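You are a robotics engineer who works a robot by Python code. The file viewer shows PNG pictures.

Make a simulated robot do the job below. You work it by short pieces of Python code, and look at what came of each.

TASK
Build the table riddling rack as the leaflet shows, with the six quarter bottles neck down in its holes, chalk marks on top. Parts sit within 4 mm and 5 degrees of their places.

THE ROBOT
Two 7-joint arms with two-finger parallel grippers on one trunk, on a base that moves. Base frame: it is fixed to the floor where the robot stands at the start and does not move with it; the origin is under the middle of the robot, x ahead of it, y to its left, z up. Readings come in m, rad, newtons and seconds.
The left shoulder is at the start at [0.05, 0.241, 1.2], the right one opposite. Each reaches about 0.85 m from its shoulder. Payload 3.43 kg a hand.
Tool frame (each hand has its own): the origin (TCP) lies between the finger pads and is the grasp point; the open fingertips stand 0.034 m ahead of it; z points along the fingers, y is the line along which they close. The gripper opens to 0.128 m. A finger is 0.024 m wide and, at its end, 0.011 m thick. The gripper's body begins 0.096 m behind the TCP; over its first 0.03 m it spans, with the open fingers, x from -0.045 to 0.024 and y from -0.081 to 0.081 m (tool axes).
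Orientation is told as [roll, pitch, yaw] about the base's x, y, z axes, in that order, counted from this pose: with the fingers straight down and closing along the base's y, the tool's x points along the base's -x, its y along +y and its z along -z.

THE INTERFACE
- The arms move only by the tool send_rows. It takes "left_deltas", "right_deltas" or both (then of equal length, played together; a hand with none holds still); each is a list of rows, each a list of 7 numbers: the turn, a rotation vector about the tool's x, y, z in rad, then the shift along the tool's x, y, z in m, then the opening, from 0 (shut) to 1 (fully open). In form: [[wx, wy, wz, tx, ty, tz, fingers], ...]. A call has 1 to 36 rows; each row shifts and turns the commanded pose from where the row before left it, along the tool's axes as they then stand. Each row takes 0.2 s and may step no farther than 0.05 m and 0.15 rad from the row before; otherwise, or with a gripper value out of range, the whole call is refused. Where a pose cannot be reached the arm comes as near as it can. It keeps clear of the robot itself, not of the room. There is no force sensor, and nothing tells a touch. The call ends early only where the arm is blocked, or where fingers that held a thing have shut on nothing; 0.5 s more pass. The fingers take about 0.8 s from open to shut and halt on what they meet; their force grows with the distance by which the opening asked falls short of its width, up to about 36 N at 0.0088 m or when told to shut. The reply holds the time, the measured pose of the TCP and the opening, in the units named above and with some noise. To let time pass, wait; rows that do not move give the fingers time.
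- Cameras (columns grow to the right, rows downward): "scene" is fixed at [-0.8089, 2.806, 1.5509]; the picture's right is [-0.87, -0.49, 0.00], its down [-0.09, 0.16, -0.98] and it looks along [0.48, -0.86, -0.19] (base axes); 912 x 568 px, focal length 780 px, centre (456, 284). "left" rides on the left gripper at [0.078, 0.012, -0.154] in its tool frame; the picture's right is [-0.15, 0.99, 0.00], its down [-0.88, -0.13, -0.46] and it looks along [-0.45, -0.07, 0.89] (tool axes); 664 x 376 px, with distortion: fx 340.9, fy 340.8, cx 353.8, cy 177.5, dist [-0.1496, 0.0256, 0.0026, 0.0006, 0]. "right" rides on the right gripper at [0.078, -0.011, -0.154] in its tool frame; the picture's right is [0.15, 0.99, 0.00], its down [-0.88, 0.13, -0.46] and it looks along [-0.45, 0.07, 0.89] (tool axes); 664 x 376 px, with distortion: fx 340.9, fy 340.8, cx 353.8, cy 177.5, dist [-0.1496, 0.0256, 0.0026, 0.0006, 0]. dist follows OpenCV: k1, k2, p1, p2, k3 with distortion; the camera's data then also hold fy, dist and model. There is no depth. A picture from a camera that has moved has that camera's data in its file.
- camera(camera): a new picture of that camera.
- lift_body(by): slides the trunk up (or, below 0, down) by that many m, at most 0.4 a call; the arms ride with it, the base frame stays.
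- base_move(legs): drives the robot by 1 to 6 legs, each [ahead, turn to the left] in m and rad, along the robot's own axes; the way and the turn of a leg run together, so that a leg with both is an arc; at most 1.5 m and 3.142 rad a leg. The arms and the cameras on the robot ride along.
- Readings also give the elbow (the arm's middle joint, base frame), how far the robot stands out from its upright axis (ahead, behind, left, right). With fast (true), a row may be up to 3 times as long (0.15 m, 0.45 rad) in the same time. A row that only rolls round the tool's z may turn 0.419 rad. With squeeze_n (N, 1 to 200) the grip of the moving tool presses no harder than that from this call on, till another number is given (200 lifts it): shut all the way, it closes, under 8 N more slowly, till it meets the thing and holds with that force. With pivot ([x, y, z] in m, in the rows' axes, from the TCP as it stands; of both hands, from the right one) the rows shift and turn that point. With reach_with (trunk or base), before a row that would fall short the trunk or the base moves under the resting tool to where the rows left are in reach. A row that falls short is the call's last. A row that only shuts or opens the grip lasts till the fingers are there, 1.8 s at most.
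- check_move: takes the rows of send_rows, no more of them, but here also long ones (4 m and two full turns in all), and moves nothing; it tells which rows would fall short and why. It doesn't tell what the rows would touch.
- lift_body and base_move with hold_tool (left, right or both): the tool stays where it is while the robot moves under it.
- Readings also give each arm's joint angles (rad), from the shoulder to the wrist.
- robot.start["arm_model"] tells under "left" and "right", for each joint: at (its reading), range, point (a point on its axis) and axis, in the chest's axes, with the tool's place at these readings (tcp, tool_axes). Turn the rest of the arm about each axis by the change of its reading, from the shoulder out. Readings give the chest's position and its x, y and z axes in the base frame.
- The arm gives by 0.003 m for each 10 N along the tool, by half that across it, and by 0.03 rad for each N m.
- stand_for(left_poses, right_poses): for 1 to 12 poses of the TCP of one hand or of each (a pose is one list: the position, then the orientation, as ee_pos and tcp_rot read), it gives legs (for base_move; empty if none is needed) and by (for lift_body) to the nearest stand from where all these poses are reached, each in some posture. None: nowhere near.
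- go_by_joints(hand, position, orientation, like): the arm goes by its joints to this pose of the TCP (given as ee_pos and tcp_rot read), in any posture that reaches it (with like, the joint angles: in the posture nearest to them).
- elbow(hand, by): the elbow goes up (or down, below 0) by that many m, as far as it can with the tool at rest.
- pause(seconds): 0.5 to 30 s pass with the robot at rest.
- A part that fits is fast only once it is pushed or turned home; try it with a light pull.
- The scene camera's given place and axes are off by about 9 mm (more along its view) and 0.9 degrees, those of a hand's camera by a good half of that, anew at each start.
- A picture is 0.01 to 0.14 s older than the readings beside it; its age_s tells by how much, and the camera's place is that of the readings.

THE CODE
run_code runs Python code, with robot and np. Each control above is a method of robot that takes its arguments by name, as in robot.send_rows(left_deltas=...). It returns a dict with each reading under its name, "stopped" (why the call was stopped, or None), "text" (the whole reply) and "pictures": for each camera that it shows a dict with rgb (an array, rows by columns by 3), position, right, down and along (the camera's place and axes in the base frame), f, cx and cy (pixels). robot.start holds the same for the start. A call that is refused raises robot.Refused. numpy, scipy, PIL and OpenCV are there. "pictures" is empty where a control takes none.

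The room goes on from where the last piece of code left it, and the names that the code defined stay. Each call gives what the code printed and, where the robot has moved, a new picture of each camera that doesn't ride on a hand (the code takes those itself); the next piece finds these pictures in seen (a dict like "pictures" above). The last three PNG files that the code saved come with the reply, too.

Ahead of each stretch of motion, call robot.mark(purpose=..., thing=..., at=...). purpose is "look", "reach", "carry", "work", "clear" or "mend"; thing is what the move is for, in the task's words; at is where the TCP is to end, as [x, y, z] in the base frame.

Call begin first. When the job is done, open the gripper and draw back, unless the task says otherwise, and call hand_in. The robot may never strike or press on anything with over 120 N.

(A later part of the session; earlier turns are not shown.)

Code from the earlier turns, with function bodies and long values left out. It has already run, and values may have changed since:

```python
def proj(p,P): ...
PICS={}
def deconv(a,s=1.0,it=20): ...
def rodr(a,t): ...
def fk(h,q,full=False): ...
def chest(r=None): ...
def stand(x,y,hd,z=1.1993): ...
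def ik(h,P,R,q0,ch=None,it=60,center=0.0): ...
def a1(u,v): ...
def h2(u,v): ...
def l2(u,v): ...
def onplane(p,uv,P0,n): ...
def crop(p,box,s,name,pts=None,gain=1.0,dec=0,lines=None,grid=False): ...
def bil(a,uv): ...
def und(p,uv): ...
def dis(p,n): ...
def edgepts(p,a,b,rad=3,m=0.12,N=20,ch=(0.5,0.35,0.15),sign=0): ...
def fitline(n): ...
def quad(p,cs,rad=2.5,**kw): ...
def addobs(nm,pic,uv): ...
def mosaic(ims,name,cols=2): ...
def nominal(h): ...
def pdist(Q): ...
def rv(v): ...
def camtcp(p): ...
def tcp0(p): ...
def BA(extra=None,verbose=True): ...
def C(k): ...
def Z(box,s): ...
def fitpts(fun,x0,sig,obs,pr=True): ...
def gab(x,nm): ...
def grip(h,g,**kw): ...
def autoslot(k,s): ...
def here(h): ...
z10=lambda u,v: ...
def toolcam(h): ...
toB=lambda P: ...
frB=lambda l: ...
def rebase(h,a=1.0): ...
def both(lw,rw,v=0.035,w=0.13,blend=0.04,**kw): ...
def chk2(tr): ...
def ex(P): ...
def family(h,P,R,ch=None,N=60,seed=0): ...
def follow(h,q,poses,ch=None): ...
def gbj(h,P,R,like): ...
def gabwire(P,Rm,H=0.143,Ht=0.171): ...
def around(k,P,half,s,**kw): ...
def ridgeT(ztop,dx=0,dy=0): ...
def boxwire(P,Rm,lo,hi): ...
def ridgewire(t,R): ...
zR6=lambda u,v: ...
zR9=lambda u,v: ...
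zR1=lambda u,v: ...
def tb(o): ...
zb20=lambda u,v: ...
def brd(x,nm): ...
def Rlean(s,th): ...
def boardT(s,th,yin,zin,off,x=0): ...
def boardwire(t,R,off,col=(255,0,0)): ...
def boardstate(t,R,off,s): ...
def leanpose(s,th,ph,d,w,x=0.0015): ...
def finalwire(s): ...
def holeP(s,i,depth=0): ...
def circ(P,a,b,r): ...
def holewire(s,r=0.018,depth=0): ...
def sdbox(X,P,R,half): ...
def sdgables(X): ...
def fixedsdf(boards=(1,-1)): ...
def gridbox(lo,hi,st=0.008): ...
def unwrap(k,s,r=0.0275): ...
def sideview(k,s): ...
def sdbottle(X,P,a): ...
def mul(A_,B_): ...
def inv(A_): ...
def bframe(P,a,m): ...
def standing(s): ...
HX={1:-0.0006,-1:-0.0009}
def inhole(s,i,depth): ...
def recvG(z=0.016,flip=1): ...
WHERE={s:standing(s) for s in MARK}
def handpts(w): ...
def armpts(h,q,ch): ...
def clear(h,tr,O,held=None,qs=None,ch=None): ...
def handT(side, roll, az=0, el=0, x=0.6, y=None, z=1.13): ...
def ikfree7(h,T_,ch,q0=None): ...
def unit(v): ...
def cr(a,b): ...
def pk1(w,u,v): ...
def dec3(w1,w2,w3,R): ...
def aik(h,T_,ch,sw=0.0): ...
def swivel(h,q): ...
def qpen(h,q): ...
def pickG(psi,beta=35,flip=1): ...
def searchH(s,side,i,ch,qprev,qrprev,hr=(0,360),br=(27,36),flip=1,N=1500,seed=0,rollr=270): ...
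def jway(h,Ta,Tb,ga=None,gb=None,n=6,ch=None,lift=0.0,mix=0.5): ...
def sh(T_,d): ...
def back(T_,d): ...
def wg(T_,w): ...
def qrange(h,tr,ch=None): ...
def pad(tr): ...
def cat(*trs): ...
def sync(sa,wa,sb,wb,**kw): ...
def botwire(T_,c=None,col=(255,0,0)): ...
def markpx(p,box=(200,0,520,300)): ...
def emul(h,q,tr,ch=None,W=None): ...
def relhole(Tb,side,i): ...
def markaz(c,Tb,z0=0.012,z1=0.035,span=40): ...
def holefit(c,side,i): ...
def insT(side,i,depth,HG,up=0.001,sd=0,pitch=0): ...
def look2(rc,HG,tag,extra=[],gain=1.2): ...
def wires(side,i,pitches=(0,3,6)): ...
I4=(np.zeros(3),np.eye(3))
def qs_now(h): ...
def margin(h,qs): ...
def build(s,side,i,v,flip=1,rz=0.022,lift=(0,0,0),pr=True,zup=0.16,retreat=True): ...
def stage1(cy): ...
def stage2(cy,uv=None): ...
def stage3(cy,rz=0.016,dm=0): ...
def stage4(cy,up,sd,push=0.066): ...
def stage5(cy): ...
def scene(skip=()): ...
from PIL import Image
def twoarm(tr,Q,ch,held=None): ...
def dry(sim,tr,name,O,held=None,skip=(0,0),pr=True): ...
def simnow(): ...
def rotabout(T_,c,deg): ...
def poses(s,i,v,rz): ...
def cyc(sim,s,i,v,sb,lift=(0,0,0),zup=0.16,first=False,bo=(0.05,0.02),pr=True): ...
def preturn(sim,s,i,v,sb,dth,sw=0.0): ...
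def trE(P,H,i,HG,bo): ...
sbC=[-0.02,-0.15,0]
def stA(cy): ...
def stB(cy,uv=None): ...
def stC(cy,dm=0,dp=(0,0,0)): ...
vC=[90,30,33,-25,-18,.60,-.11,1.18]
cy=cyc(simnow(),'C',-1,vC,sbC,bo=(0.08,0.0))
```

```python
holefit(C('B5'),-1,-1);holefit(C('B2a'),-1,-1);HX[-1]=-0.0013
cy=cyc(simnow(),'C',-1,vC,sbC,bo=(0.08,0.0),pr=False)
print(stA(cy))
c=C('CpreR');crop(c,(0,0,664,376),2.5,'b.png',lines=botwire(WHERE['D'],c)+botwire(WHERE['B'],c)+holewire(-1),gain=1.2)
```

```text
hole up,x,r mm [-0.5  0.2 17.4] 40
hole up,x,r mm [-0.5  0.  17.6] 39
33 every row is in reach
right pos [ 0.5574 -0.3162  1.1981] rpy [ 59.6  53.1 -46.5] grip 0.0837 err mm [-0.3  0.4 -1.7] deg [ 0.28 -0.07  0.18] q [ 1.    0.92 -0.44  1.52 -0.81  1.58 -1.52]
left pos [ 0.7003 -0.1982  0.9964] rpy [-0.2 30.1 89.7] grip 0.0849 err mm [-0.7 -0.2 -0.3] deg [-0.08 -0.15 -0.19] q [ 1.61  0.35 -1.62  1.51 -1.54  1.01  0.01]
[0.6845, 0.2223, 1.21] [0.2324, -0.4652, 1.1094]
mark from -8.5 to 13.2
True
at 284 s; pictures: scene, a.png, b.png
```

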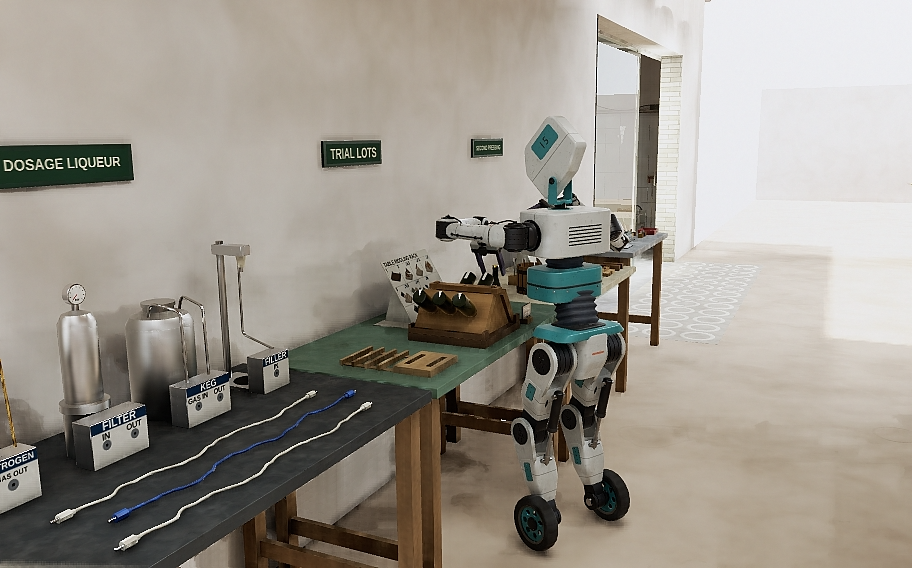

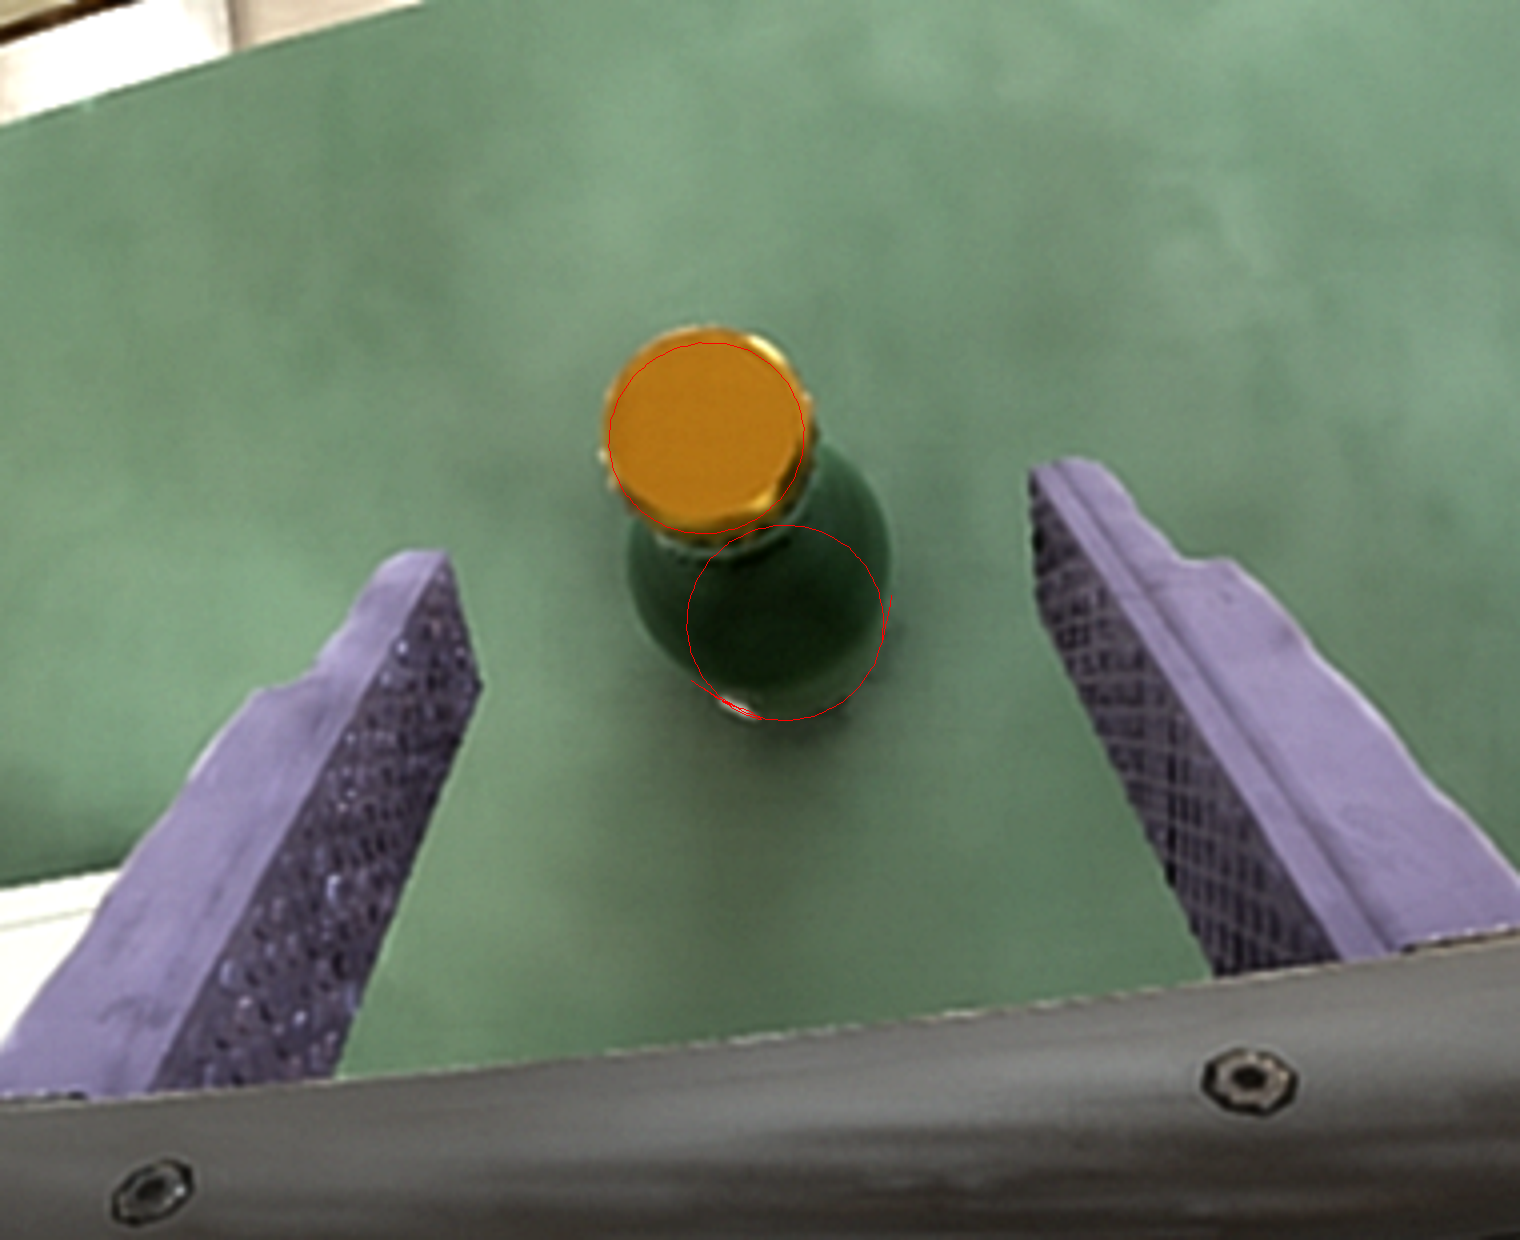

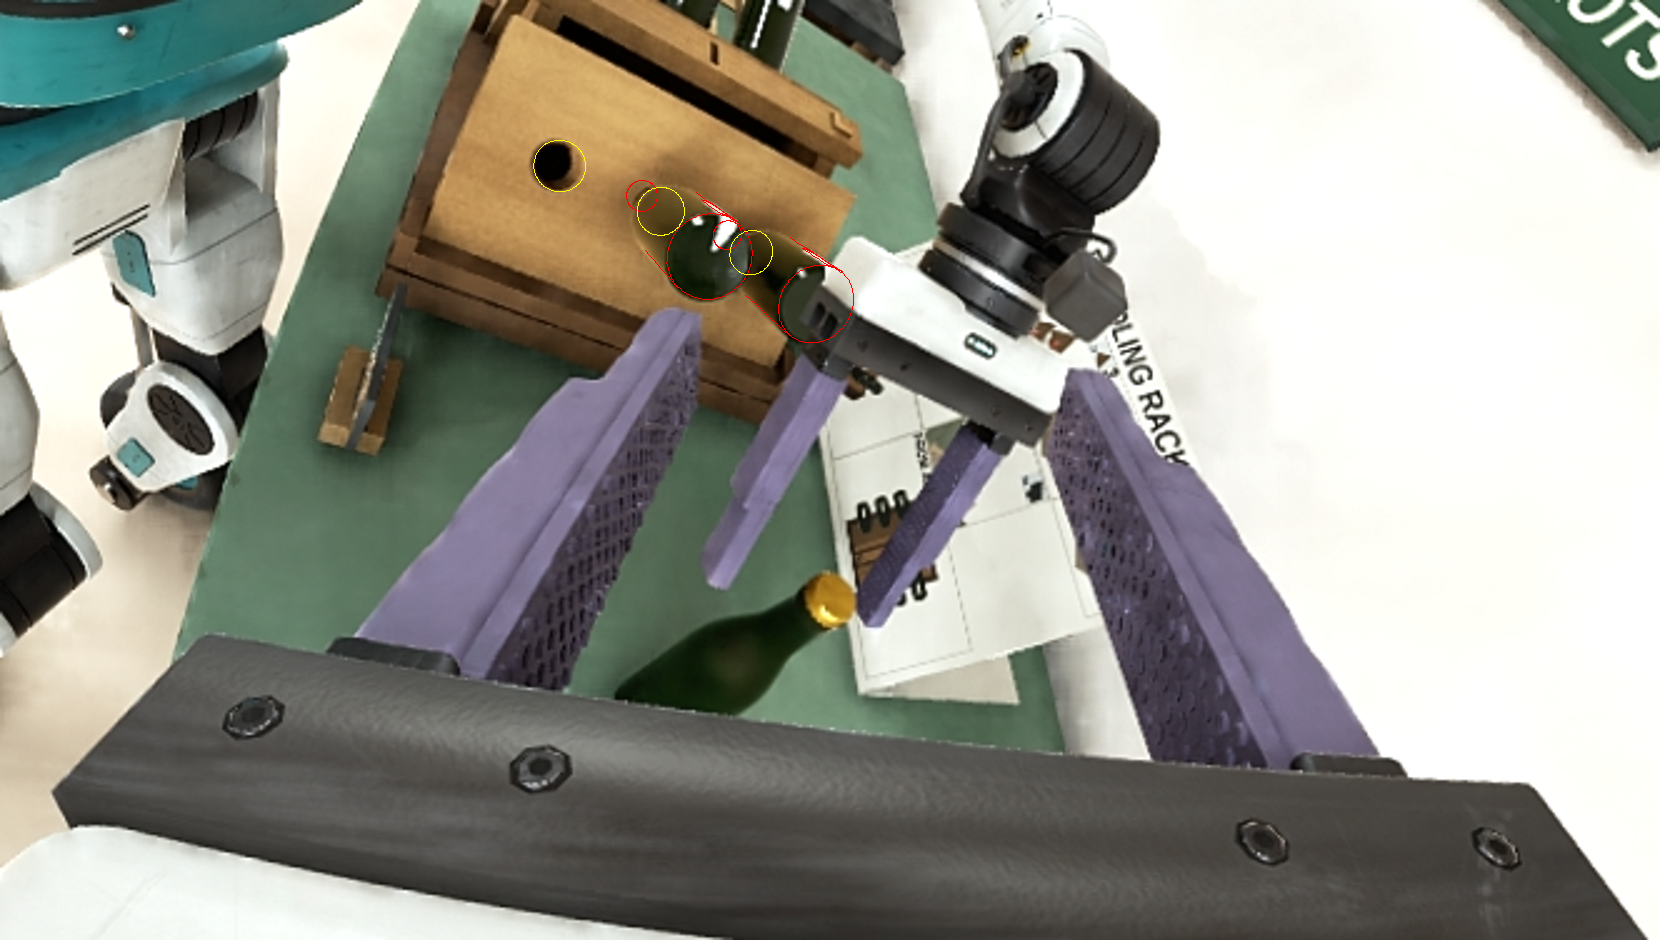

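```python
print(stB(cy,(707,432)))
```

```text
[ 0.7008 -0.2297  1.0007]
left pos [ 0.701  -0.223   0.8917] rpy [ 0.1 29.8 90.4] grip 0.072 err mm [ 0.2  0.7 -1.7] deg [0.21 0.05 0.33] q [ 1.43  0.24 -1.7   1.34 -1.66  0.86 -0.02]
left pos [ 0.7014 -0.223   0.8916] rpy [ 0.1 29.8 90.4] grip 0.0535 err mm [ 0.6  0.7 -1.8] deg [0.21 0.05 0.33] q [ 1.43  0.24 -1.7   1.34 -1.66  0.86 -0.02]
grasp offset [ 0.0008  0.0005 -0.0015]
27 every row is in reach
left pos [ 0.6363 -0.0273  1.1577] rpy [  -2.8  -77.7 -109.1] grip 0.0535 err mm [ 3.  -1.6  0.9] deg [ 0.32  0.01 -0.16] q [ 1.48  1.2  -1.43  2.04 -0.4   0.74  1.92]
right pos [ 0.578  -0.167   1.2024] rpy [ 59.6  53.  -46.7] grip 0.0837 err mm [ 0.3 -0.4  2.6] deg [ 0.24 -0.11 -0.05] q [ 1.01  0.79 -0.55  1.9  -0.99  1.23 -1.22]
[0.6106, 0.4674, 1.1899]
mark from -11.8 to 14.3
True
at 293 s; pictures: scene, a.png
```

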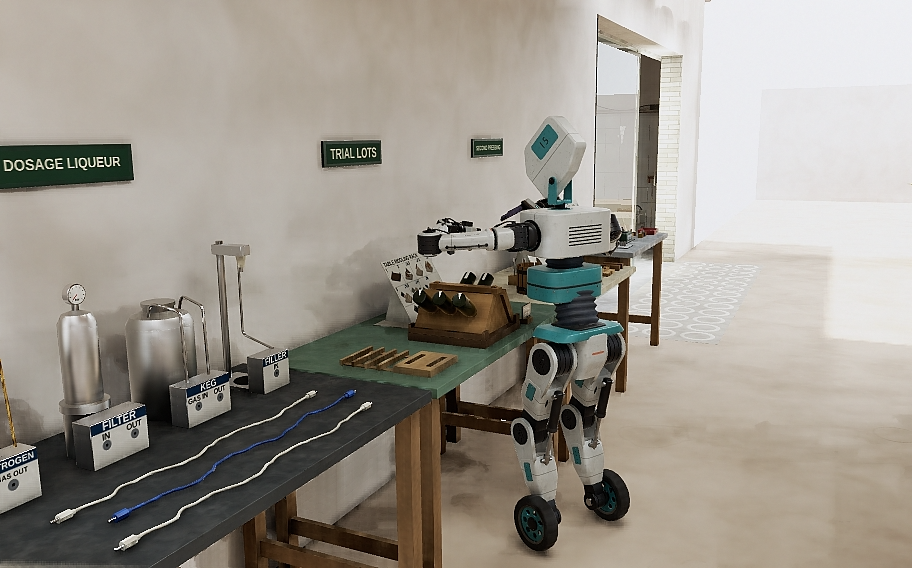

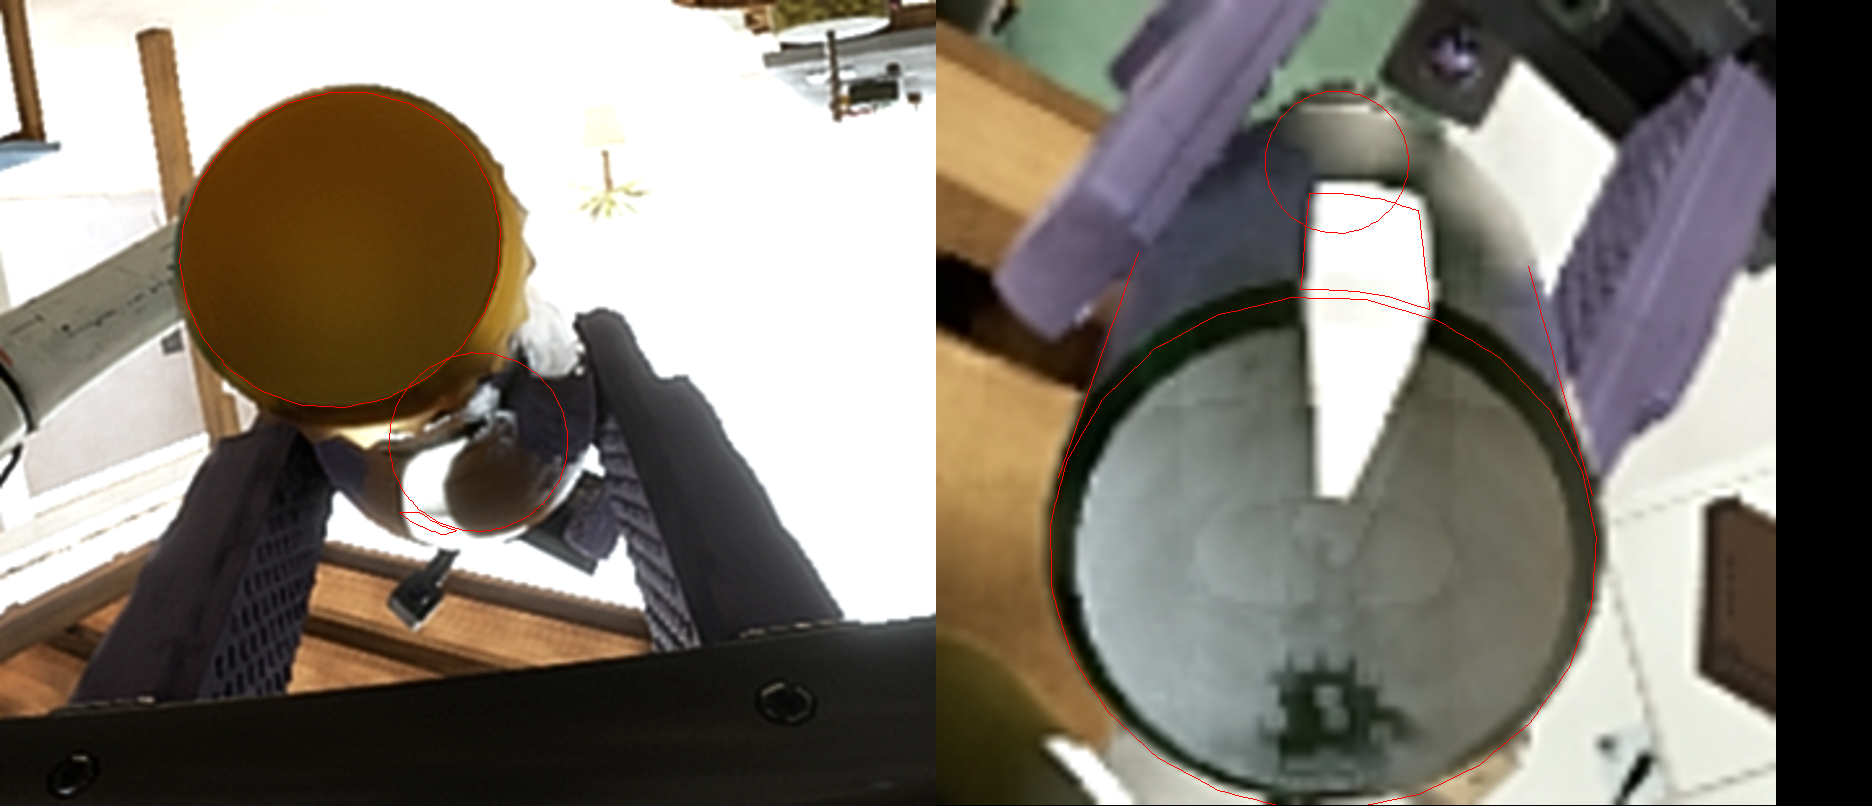

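```python
print(stC(cy,0.6,(0.001,0,0)))
```

```text
right pos [ 0.6076 -0.0942  1.1744] rpy [ 59.6  53.7 -47. ] grip 0.0713 err mm [ 0.5  1.2 -0.7] deg [ 0.28 -0.16 -0.07] q [ 1.02  0.64 -0.7   1.95 -1.19  1.07 -1.12]
recv err [-0.0002 -0.0002  0.0014]
right pos [ 0.6076 -0.0946  1.1747] rpy [ 59.6  53.9 -47. ] grip 0.0547 err mm [ 0.5  0.8 -0.4] deg [ 0.38 -0.02 -0.02] q [ 1.02  0.64 -0.7   1.95 -1.18  1.08 -1.12]
HG [-0.0003 -0.0006 -0.0171] [ 0.1514 -0.2337 -0.7258]
left pos [ 0.6346 -0.0272  1.1576] rpy [  -2.3  -77.7 -109.4] grip 0.0846 err mm [ 1.3 -1.5  0.8] deg [ 0.28 -0.1   0.06] q [ 1.48  1.21 -1.43  2.04 -0.4   0.74  1.92]
mark from -12.8 to 12.2
11 every row is in reach
left pos [0.6633 0.0473 1.1742] rpy [  -2.5  -77.6 -109.2] grip 0.0846 err mm [0.9 0.3 0.7] deg [ 0.4  -0.1   0.06] q [ 1.46  1.38 -1.36  1.96 -0.31  0.98  1.85]
right pos [ 0.5498 -0.059   1.0248] rpy [  0.2  55.1 -87. ] grip 0.0547 err mm [-0.5  1.   0.2] deg [ 0.08 -0.3  -0.45] q [ 1.02  0.58 -1.01  1.87 -1.19  1.32 -0.93]
tip up,side,depth mm [ 0.9  1.3 -7.9] rot [-0.52 -0.06 -0.04]
mark from -12.2 to 12.5
True
at 299 s; pictures: scene, a.png, b.png
```

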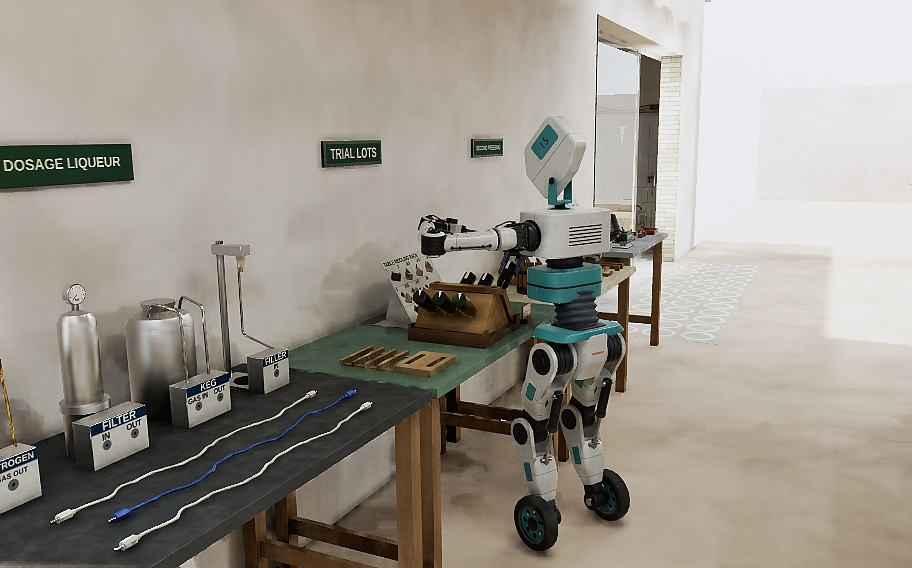

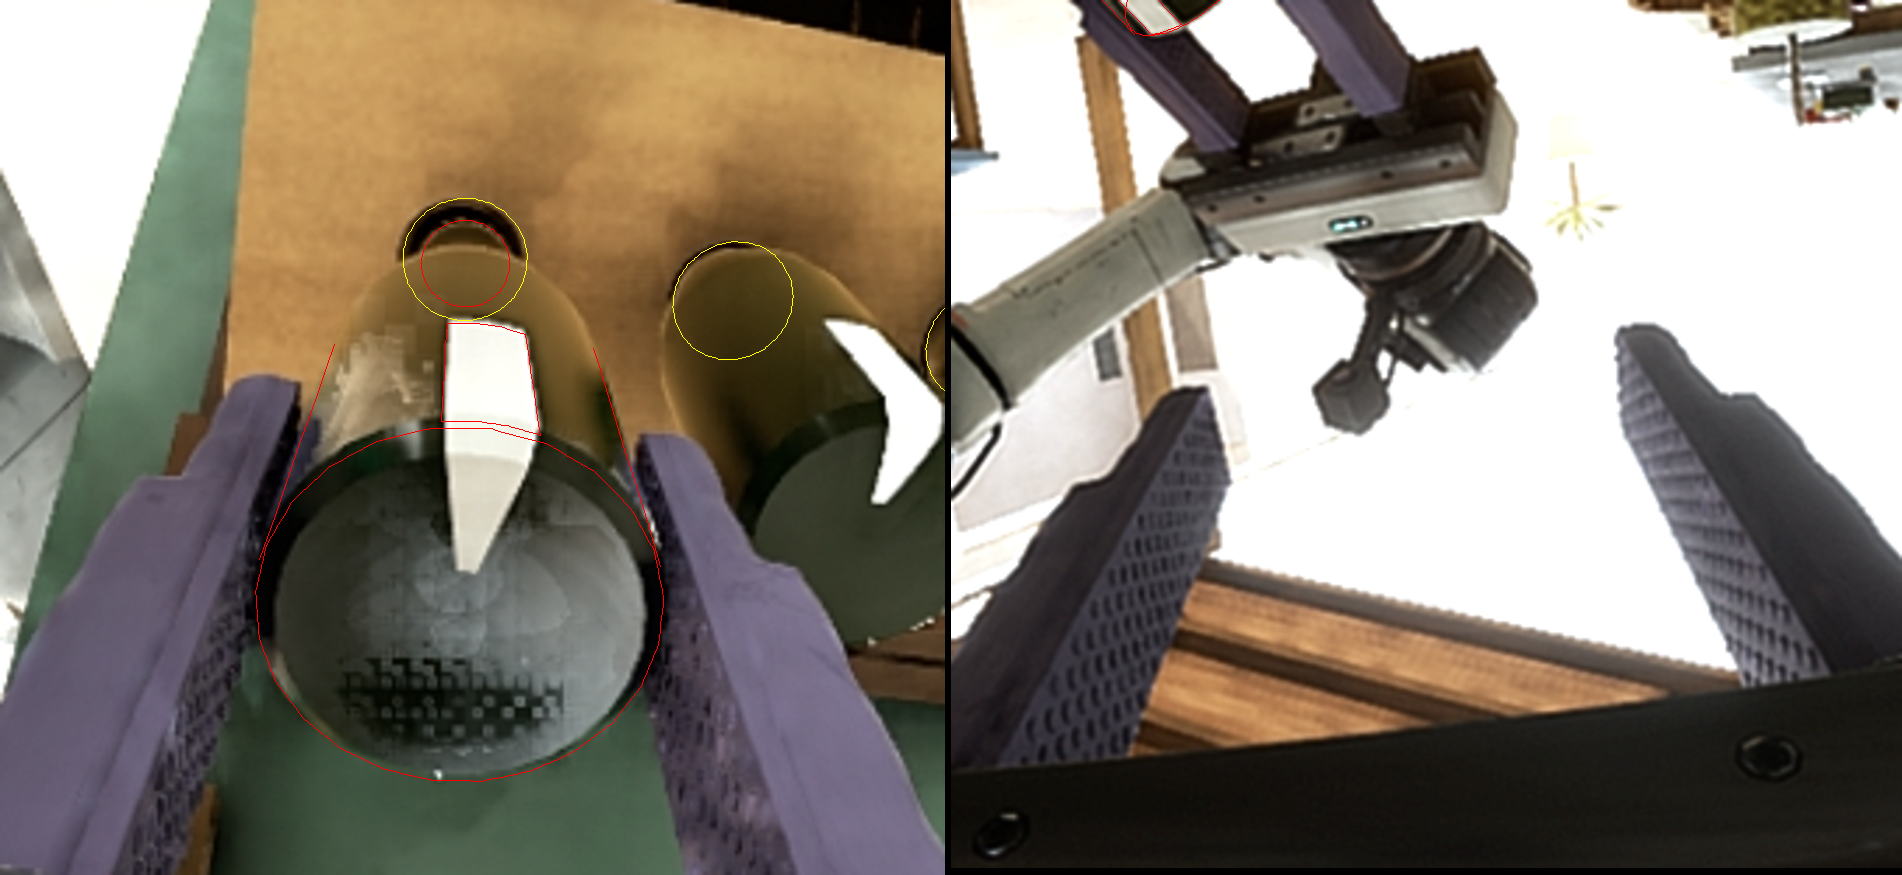

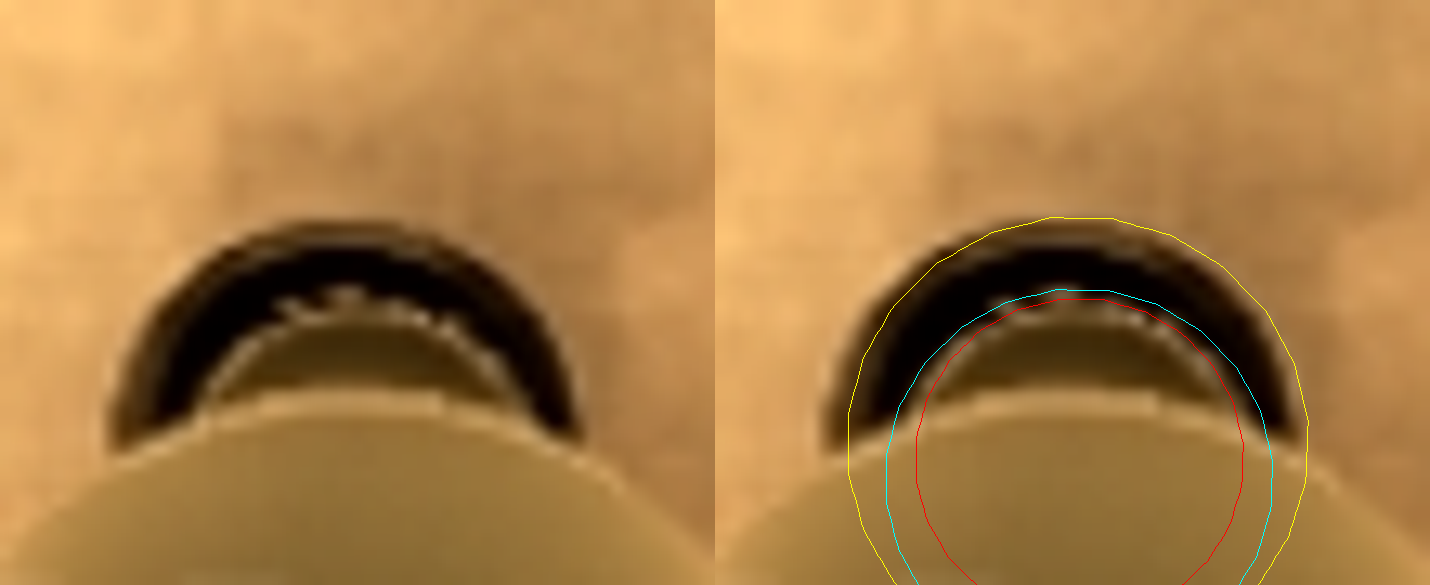

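```python
print(stage4(cy,0.0,-0.0011,push=0.0655))
```

```text
tip up,side,depth mm [ 0.9  1.2 11.3] rot [-0.56  0.02 -0.06]
right pos [ 0.5466 -0.0051  0.9844] rpy [ -0.1  54.9 -87. ] grip 0.0547 err mm [ 1.  -4.3  3.2] deg [-0.1  -0.18 -0.32] q [ 0.97  0.48 -1.11  1.89 -1.34  1.2  -0.87]
tip up,side,depth mm [ 0.   0.7 60.2] rot [-0.41 -0.13  0.03]
True
at 302 s; pictures: scene, a.png
```

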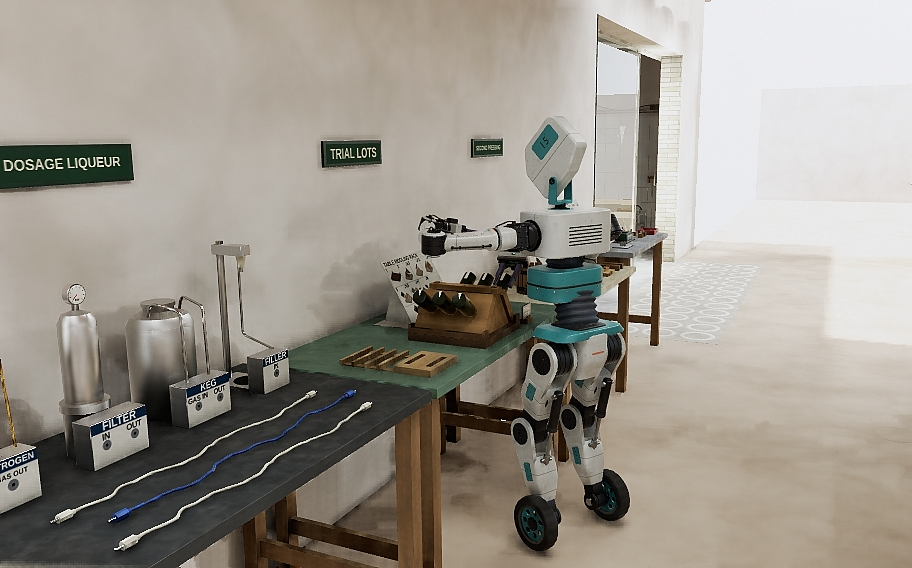

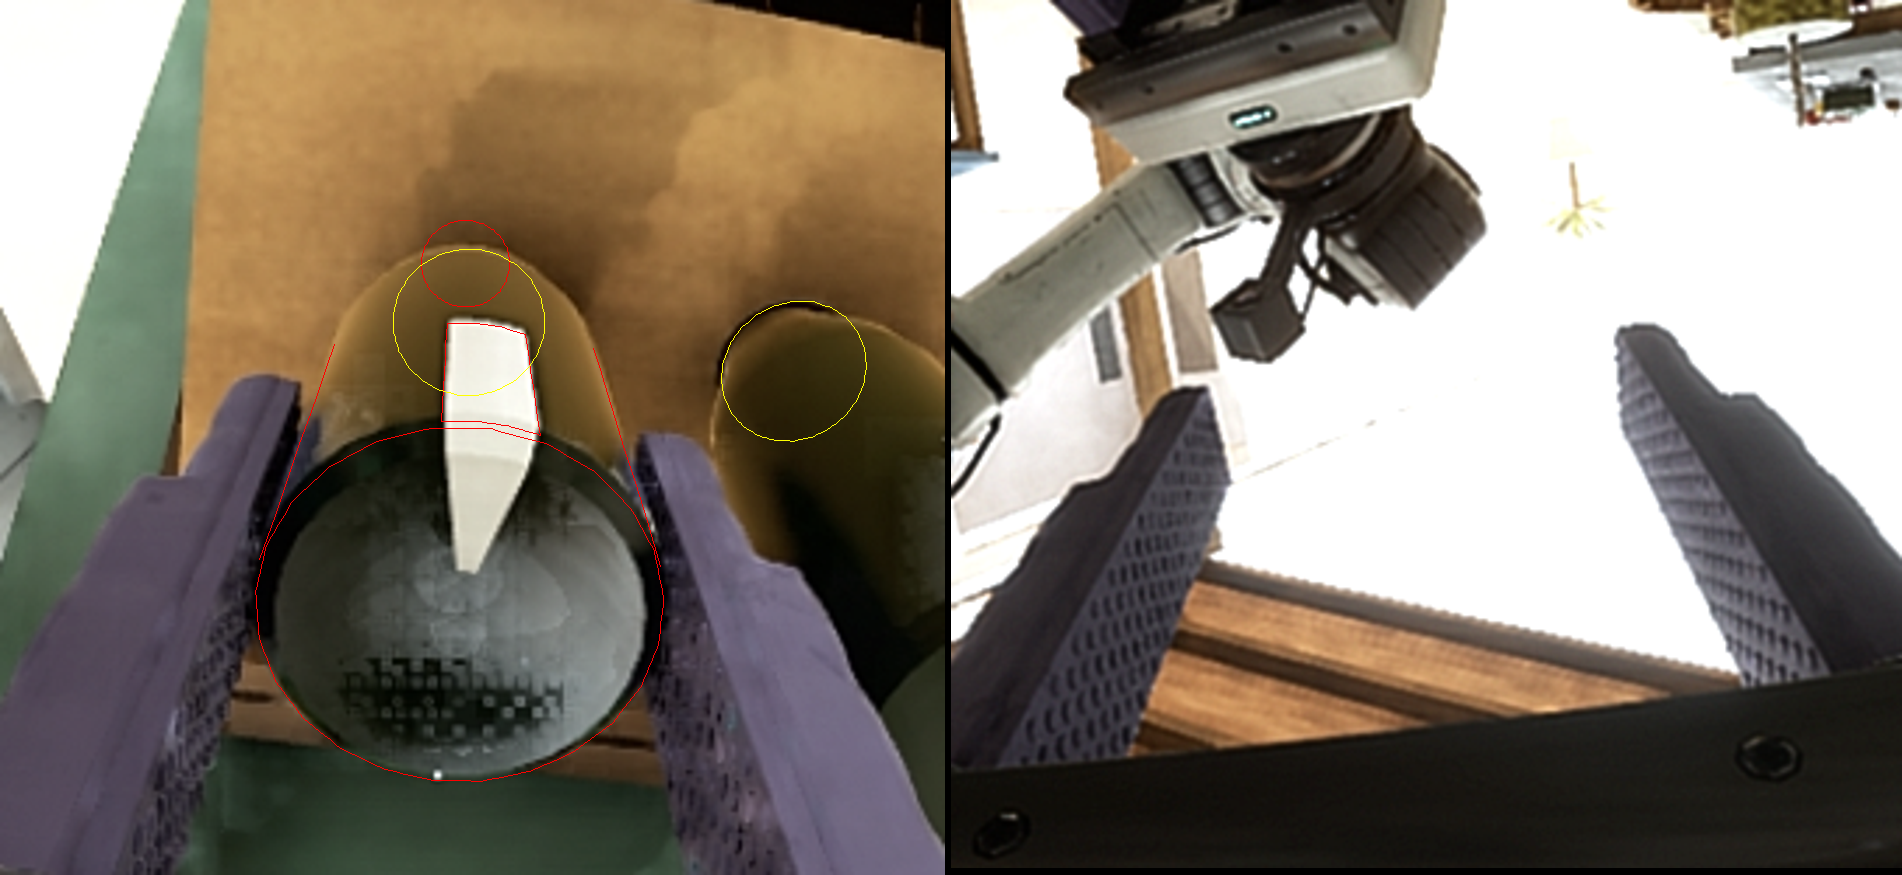

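```python
stage5(cy);WHERE['C']=insT(-1,-1,0.060,I4,0.0005,0,2.7)
def slatewire(T_,w=0.04,t=0.003,hb=0.05,tw=0.015,th=0.02,col=(255,0,0)):
    # origin: centre of the shoulder line; x across the plate, y along it, z up
    o=np.array([[-w,hb],[w,hb],[w,0],[tw,0],[tw,-th],[-tw,-th],[-tw,0],[-w,0],[-w,hb]]);Ls=[]
    for sx in(-t,t): Ls.append(np.c_[np.full(len(o),sx),o])
    for p_ in o[:-1]: Ls.append(np.array([[-t,*p_],[t,*p_]]))
    return [(T_[0]+l@T_[1].T,col) for l in Ls]
SL=(np.array([0.4815,-0.077,0.825]),rodr([0,0,1],np.radians(4.5)))
ims=[];ks=[]
for k in PICS:
    if PICS[k].get('cam') not in('left','right'): continue
    c=C(k);d=SL[0]+[0,0,.02]-c['position']
    if d@c['along']<0.6*np.linalg.norm(d): continue
    u,v=proj(c,np.array([SL[0]+[0,0,.02]]))[0]
    if 10<u<655 and 5<v<290: ks.append((round(float(np.linalg.norm(d)),2),k,int(u),int(v),d.round(2)))
ks.sort(key=lambda t:t[0])
for k in ks: print(k)
```

```text
right pos [ 0.5471 -0.0047  0.9793] rpy [ -0.1  57.6 -86.7] grip 0.0627 err mm [ 1.3 -0.4  1.5] deg [ 0.65 -0.14  0.02] q [ 0.92  0.48 -1.1   1.87 -1.31  1.19 -0.94]
mark from -10.8 to 13.8
(0.24, 'Bg', 462, 280, array([-0.06,  0.05, -0.22]))
(0.33, 'Bpre', 431, 226, array([-0.05,  0.02, -0.33]))
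(0.34, 'C1a', 255, 268, array([-0.06,  0.06, -0.33]))
(0.37, 'D2a', 55, 286, array([-0.22,  0.  , -0.29]))
(0.37, 'B1a', 176, 258, array([-0.14,  0.06, -0.33]))
(0.4, 'D1a', 101, 242, array([-0.22,  0.05, -0.33]))
(0.4, 'Cpre', 605, 275, array([-0.21,  0.11, -0.32]))
(0.43, 'R1', 532, 41, array([-0.07,  0.19, -0.38]))
(0.45, 'L35', 462, 191, array([-0.22, -0.25, -0.31]))
(0.45, 'Cm', 61, 285, array([-0.03,  0.11, -0.43]))
(0.49, 'L36', 547, 178, array([-0.21, -0.23, -0.38]))
(0.5, 'Ch2', 102, 239, array([-0.  ,  0.19, -0.46]))
(0.51, 'L1', 206, 110, array([ 0.13, -0.23, -0.44]))
(0.51, 'L31', 641, 186, array([-0.21, -0.36, -0.3 ]))
(0.52, 'Bh2', 128, 281, array([-0.14,  0.22, -0.45]))
(0.54, 'L52', 595, 173, array([-0.29, -0.04, -0.45]))
(0.56, 'D1b', 61, 16, array([-0.37, -0.29, -0.3 ]))
(0.56, 'D2b', 60, 15, array([-0.37, -0.29, -0.3 ]))
(0.56, 'BpreR', 160, 234, array([-0.12,  0.3 , -0.45]))
(0.57, 'CpreR', 149, 150, array([ 0.02,  0.34, -0.46]))
(0.58, 'L0', 249, 218, array([ 0.28, -0.22, -0.46]))
(0.59, 'R0', 546, 258, array([ 0.28,  0.34, -0.38]))
(0.61, 'R6', 136, 285, array([-0.25,  0.26, -0.49]))
(0.63, 'L32', 627, 166, array([-0.23, -0.45, -0.37]))
(0.64, 'L21', 537, 270, array([-0.21, -0.44, -0.41]))
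(0.67, 'Em', 339, 224, array([-0.22, -0.51, -0.38]))
(0.68, 'Fm', 449, 267, array([-0.11, -0.55, -0.38]))
(0.71, 'L23', 279, 54, array([-0.12, -0.64, -0.3 ]))
(0.71, 'L24', 279, 54, array([-0.12, -0.64, -0.3 ]))
(0.71, 'L25', 279, 54, array([-0.12, -0.63, -0.3 ]))
(0.71, 'L40', 433, 275, array([-0.22, -0.6 , -0.32]))
(0.72, 'L22', 279, 53, array([-0.12, -0.64, -0.3 ]))
(0.73, 'Eh2', 344, 207, array([-0.23, -0.59, -0.38]))
(0.74, 'Fh2', 448, 242, array([-0.13, -0.63, -0.37]))
(0.77, 'L50', 396, 26, array([-0.04, -0.62, -0.45]))
at 304 s; pictures: scene, a.png
```

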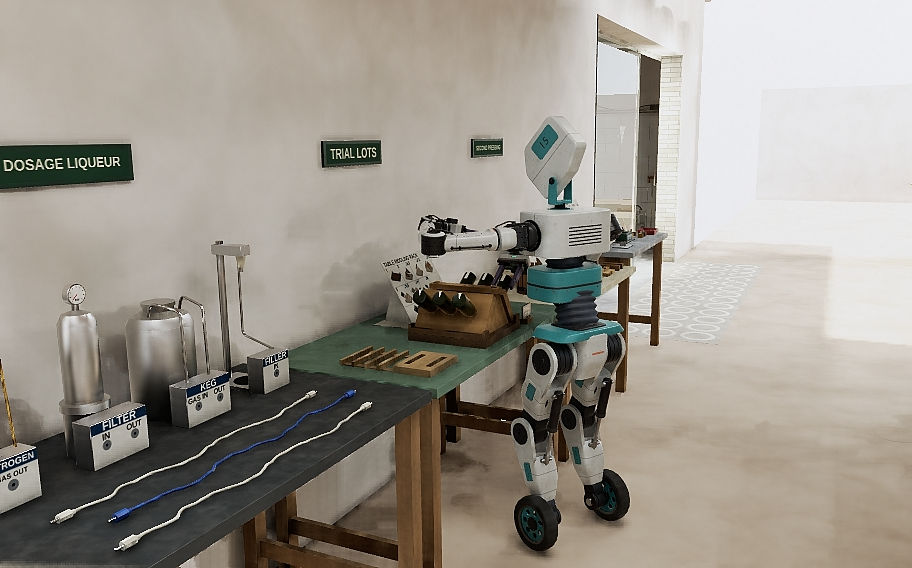

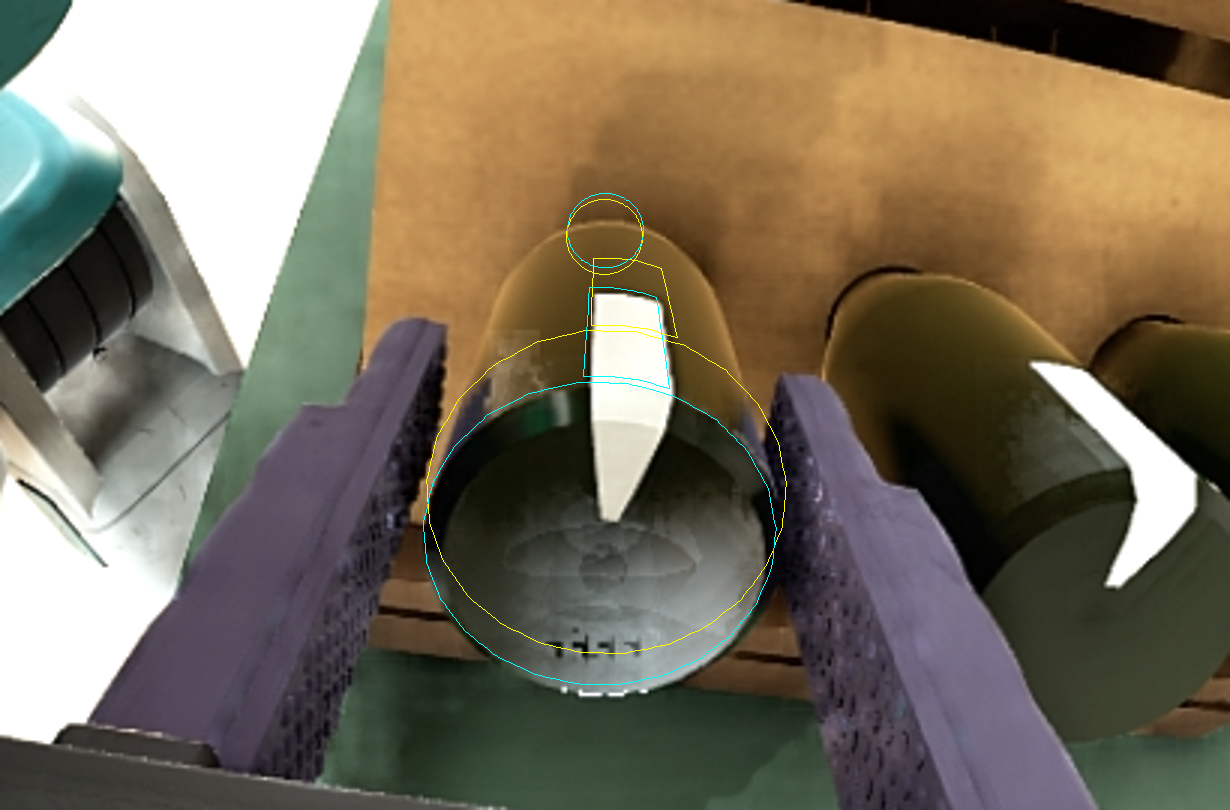

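```python
def slview(keys,T_,file,hw=48,sc=6.5,lines=True,**kw):
    ims=[];boxes={}
    for k in keys:
        c=C(k);u,v=proj(c,np.array([SL0[0]+[0,0,.015]]))[0];x0=int(np.clip(u-hw,0,664-2*hw));y0=int(np.clip(v-hw,0,376-2*hw));boxes[k]=(x0,y0)
        ims.append(crop(c,(x0,y0,x0+2*hw,y0+2*hw),sc,None,lines=slatewire(T_,**kw) if lines else [],gain=1.8,dec=10 if c['cam']=='left' else 0))
    mosaic(ims,file);return boxes
SL0=SL
KS=['D1a','Cpre','L52','R1','CpreR','Ch2','L1','Bpre','Cm']
BX=slview(KS,SL,'a.png');print(BX)
```

```text
{'D1a': (56, 196), 'Cpre': (554, 226), 'L52': (545, 125), 'R1': (482, 0), 'CpreR': (101, 103), 'Ch2': (53, 192), 'L1': (159, 60), 'Bpre': (382, 178), 'Cm': (13, 239)}
at 304 s; pictures: none, as the robot has not moved
```

```python
BX=slview(KS[:6],SL,'a.png');BX.update(slview(KS[6:],SL,'b.png'))
import os;print([(f,os.path.getsize(f),Image.open(f).size) for f in('a.png','b.png')])
```

```text
[('a.png', 1295498, (1248, 1872)), ('b.png', 655083, (1248, 1248))]
at 304 s; pictures: a.png, b.png
```

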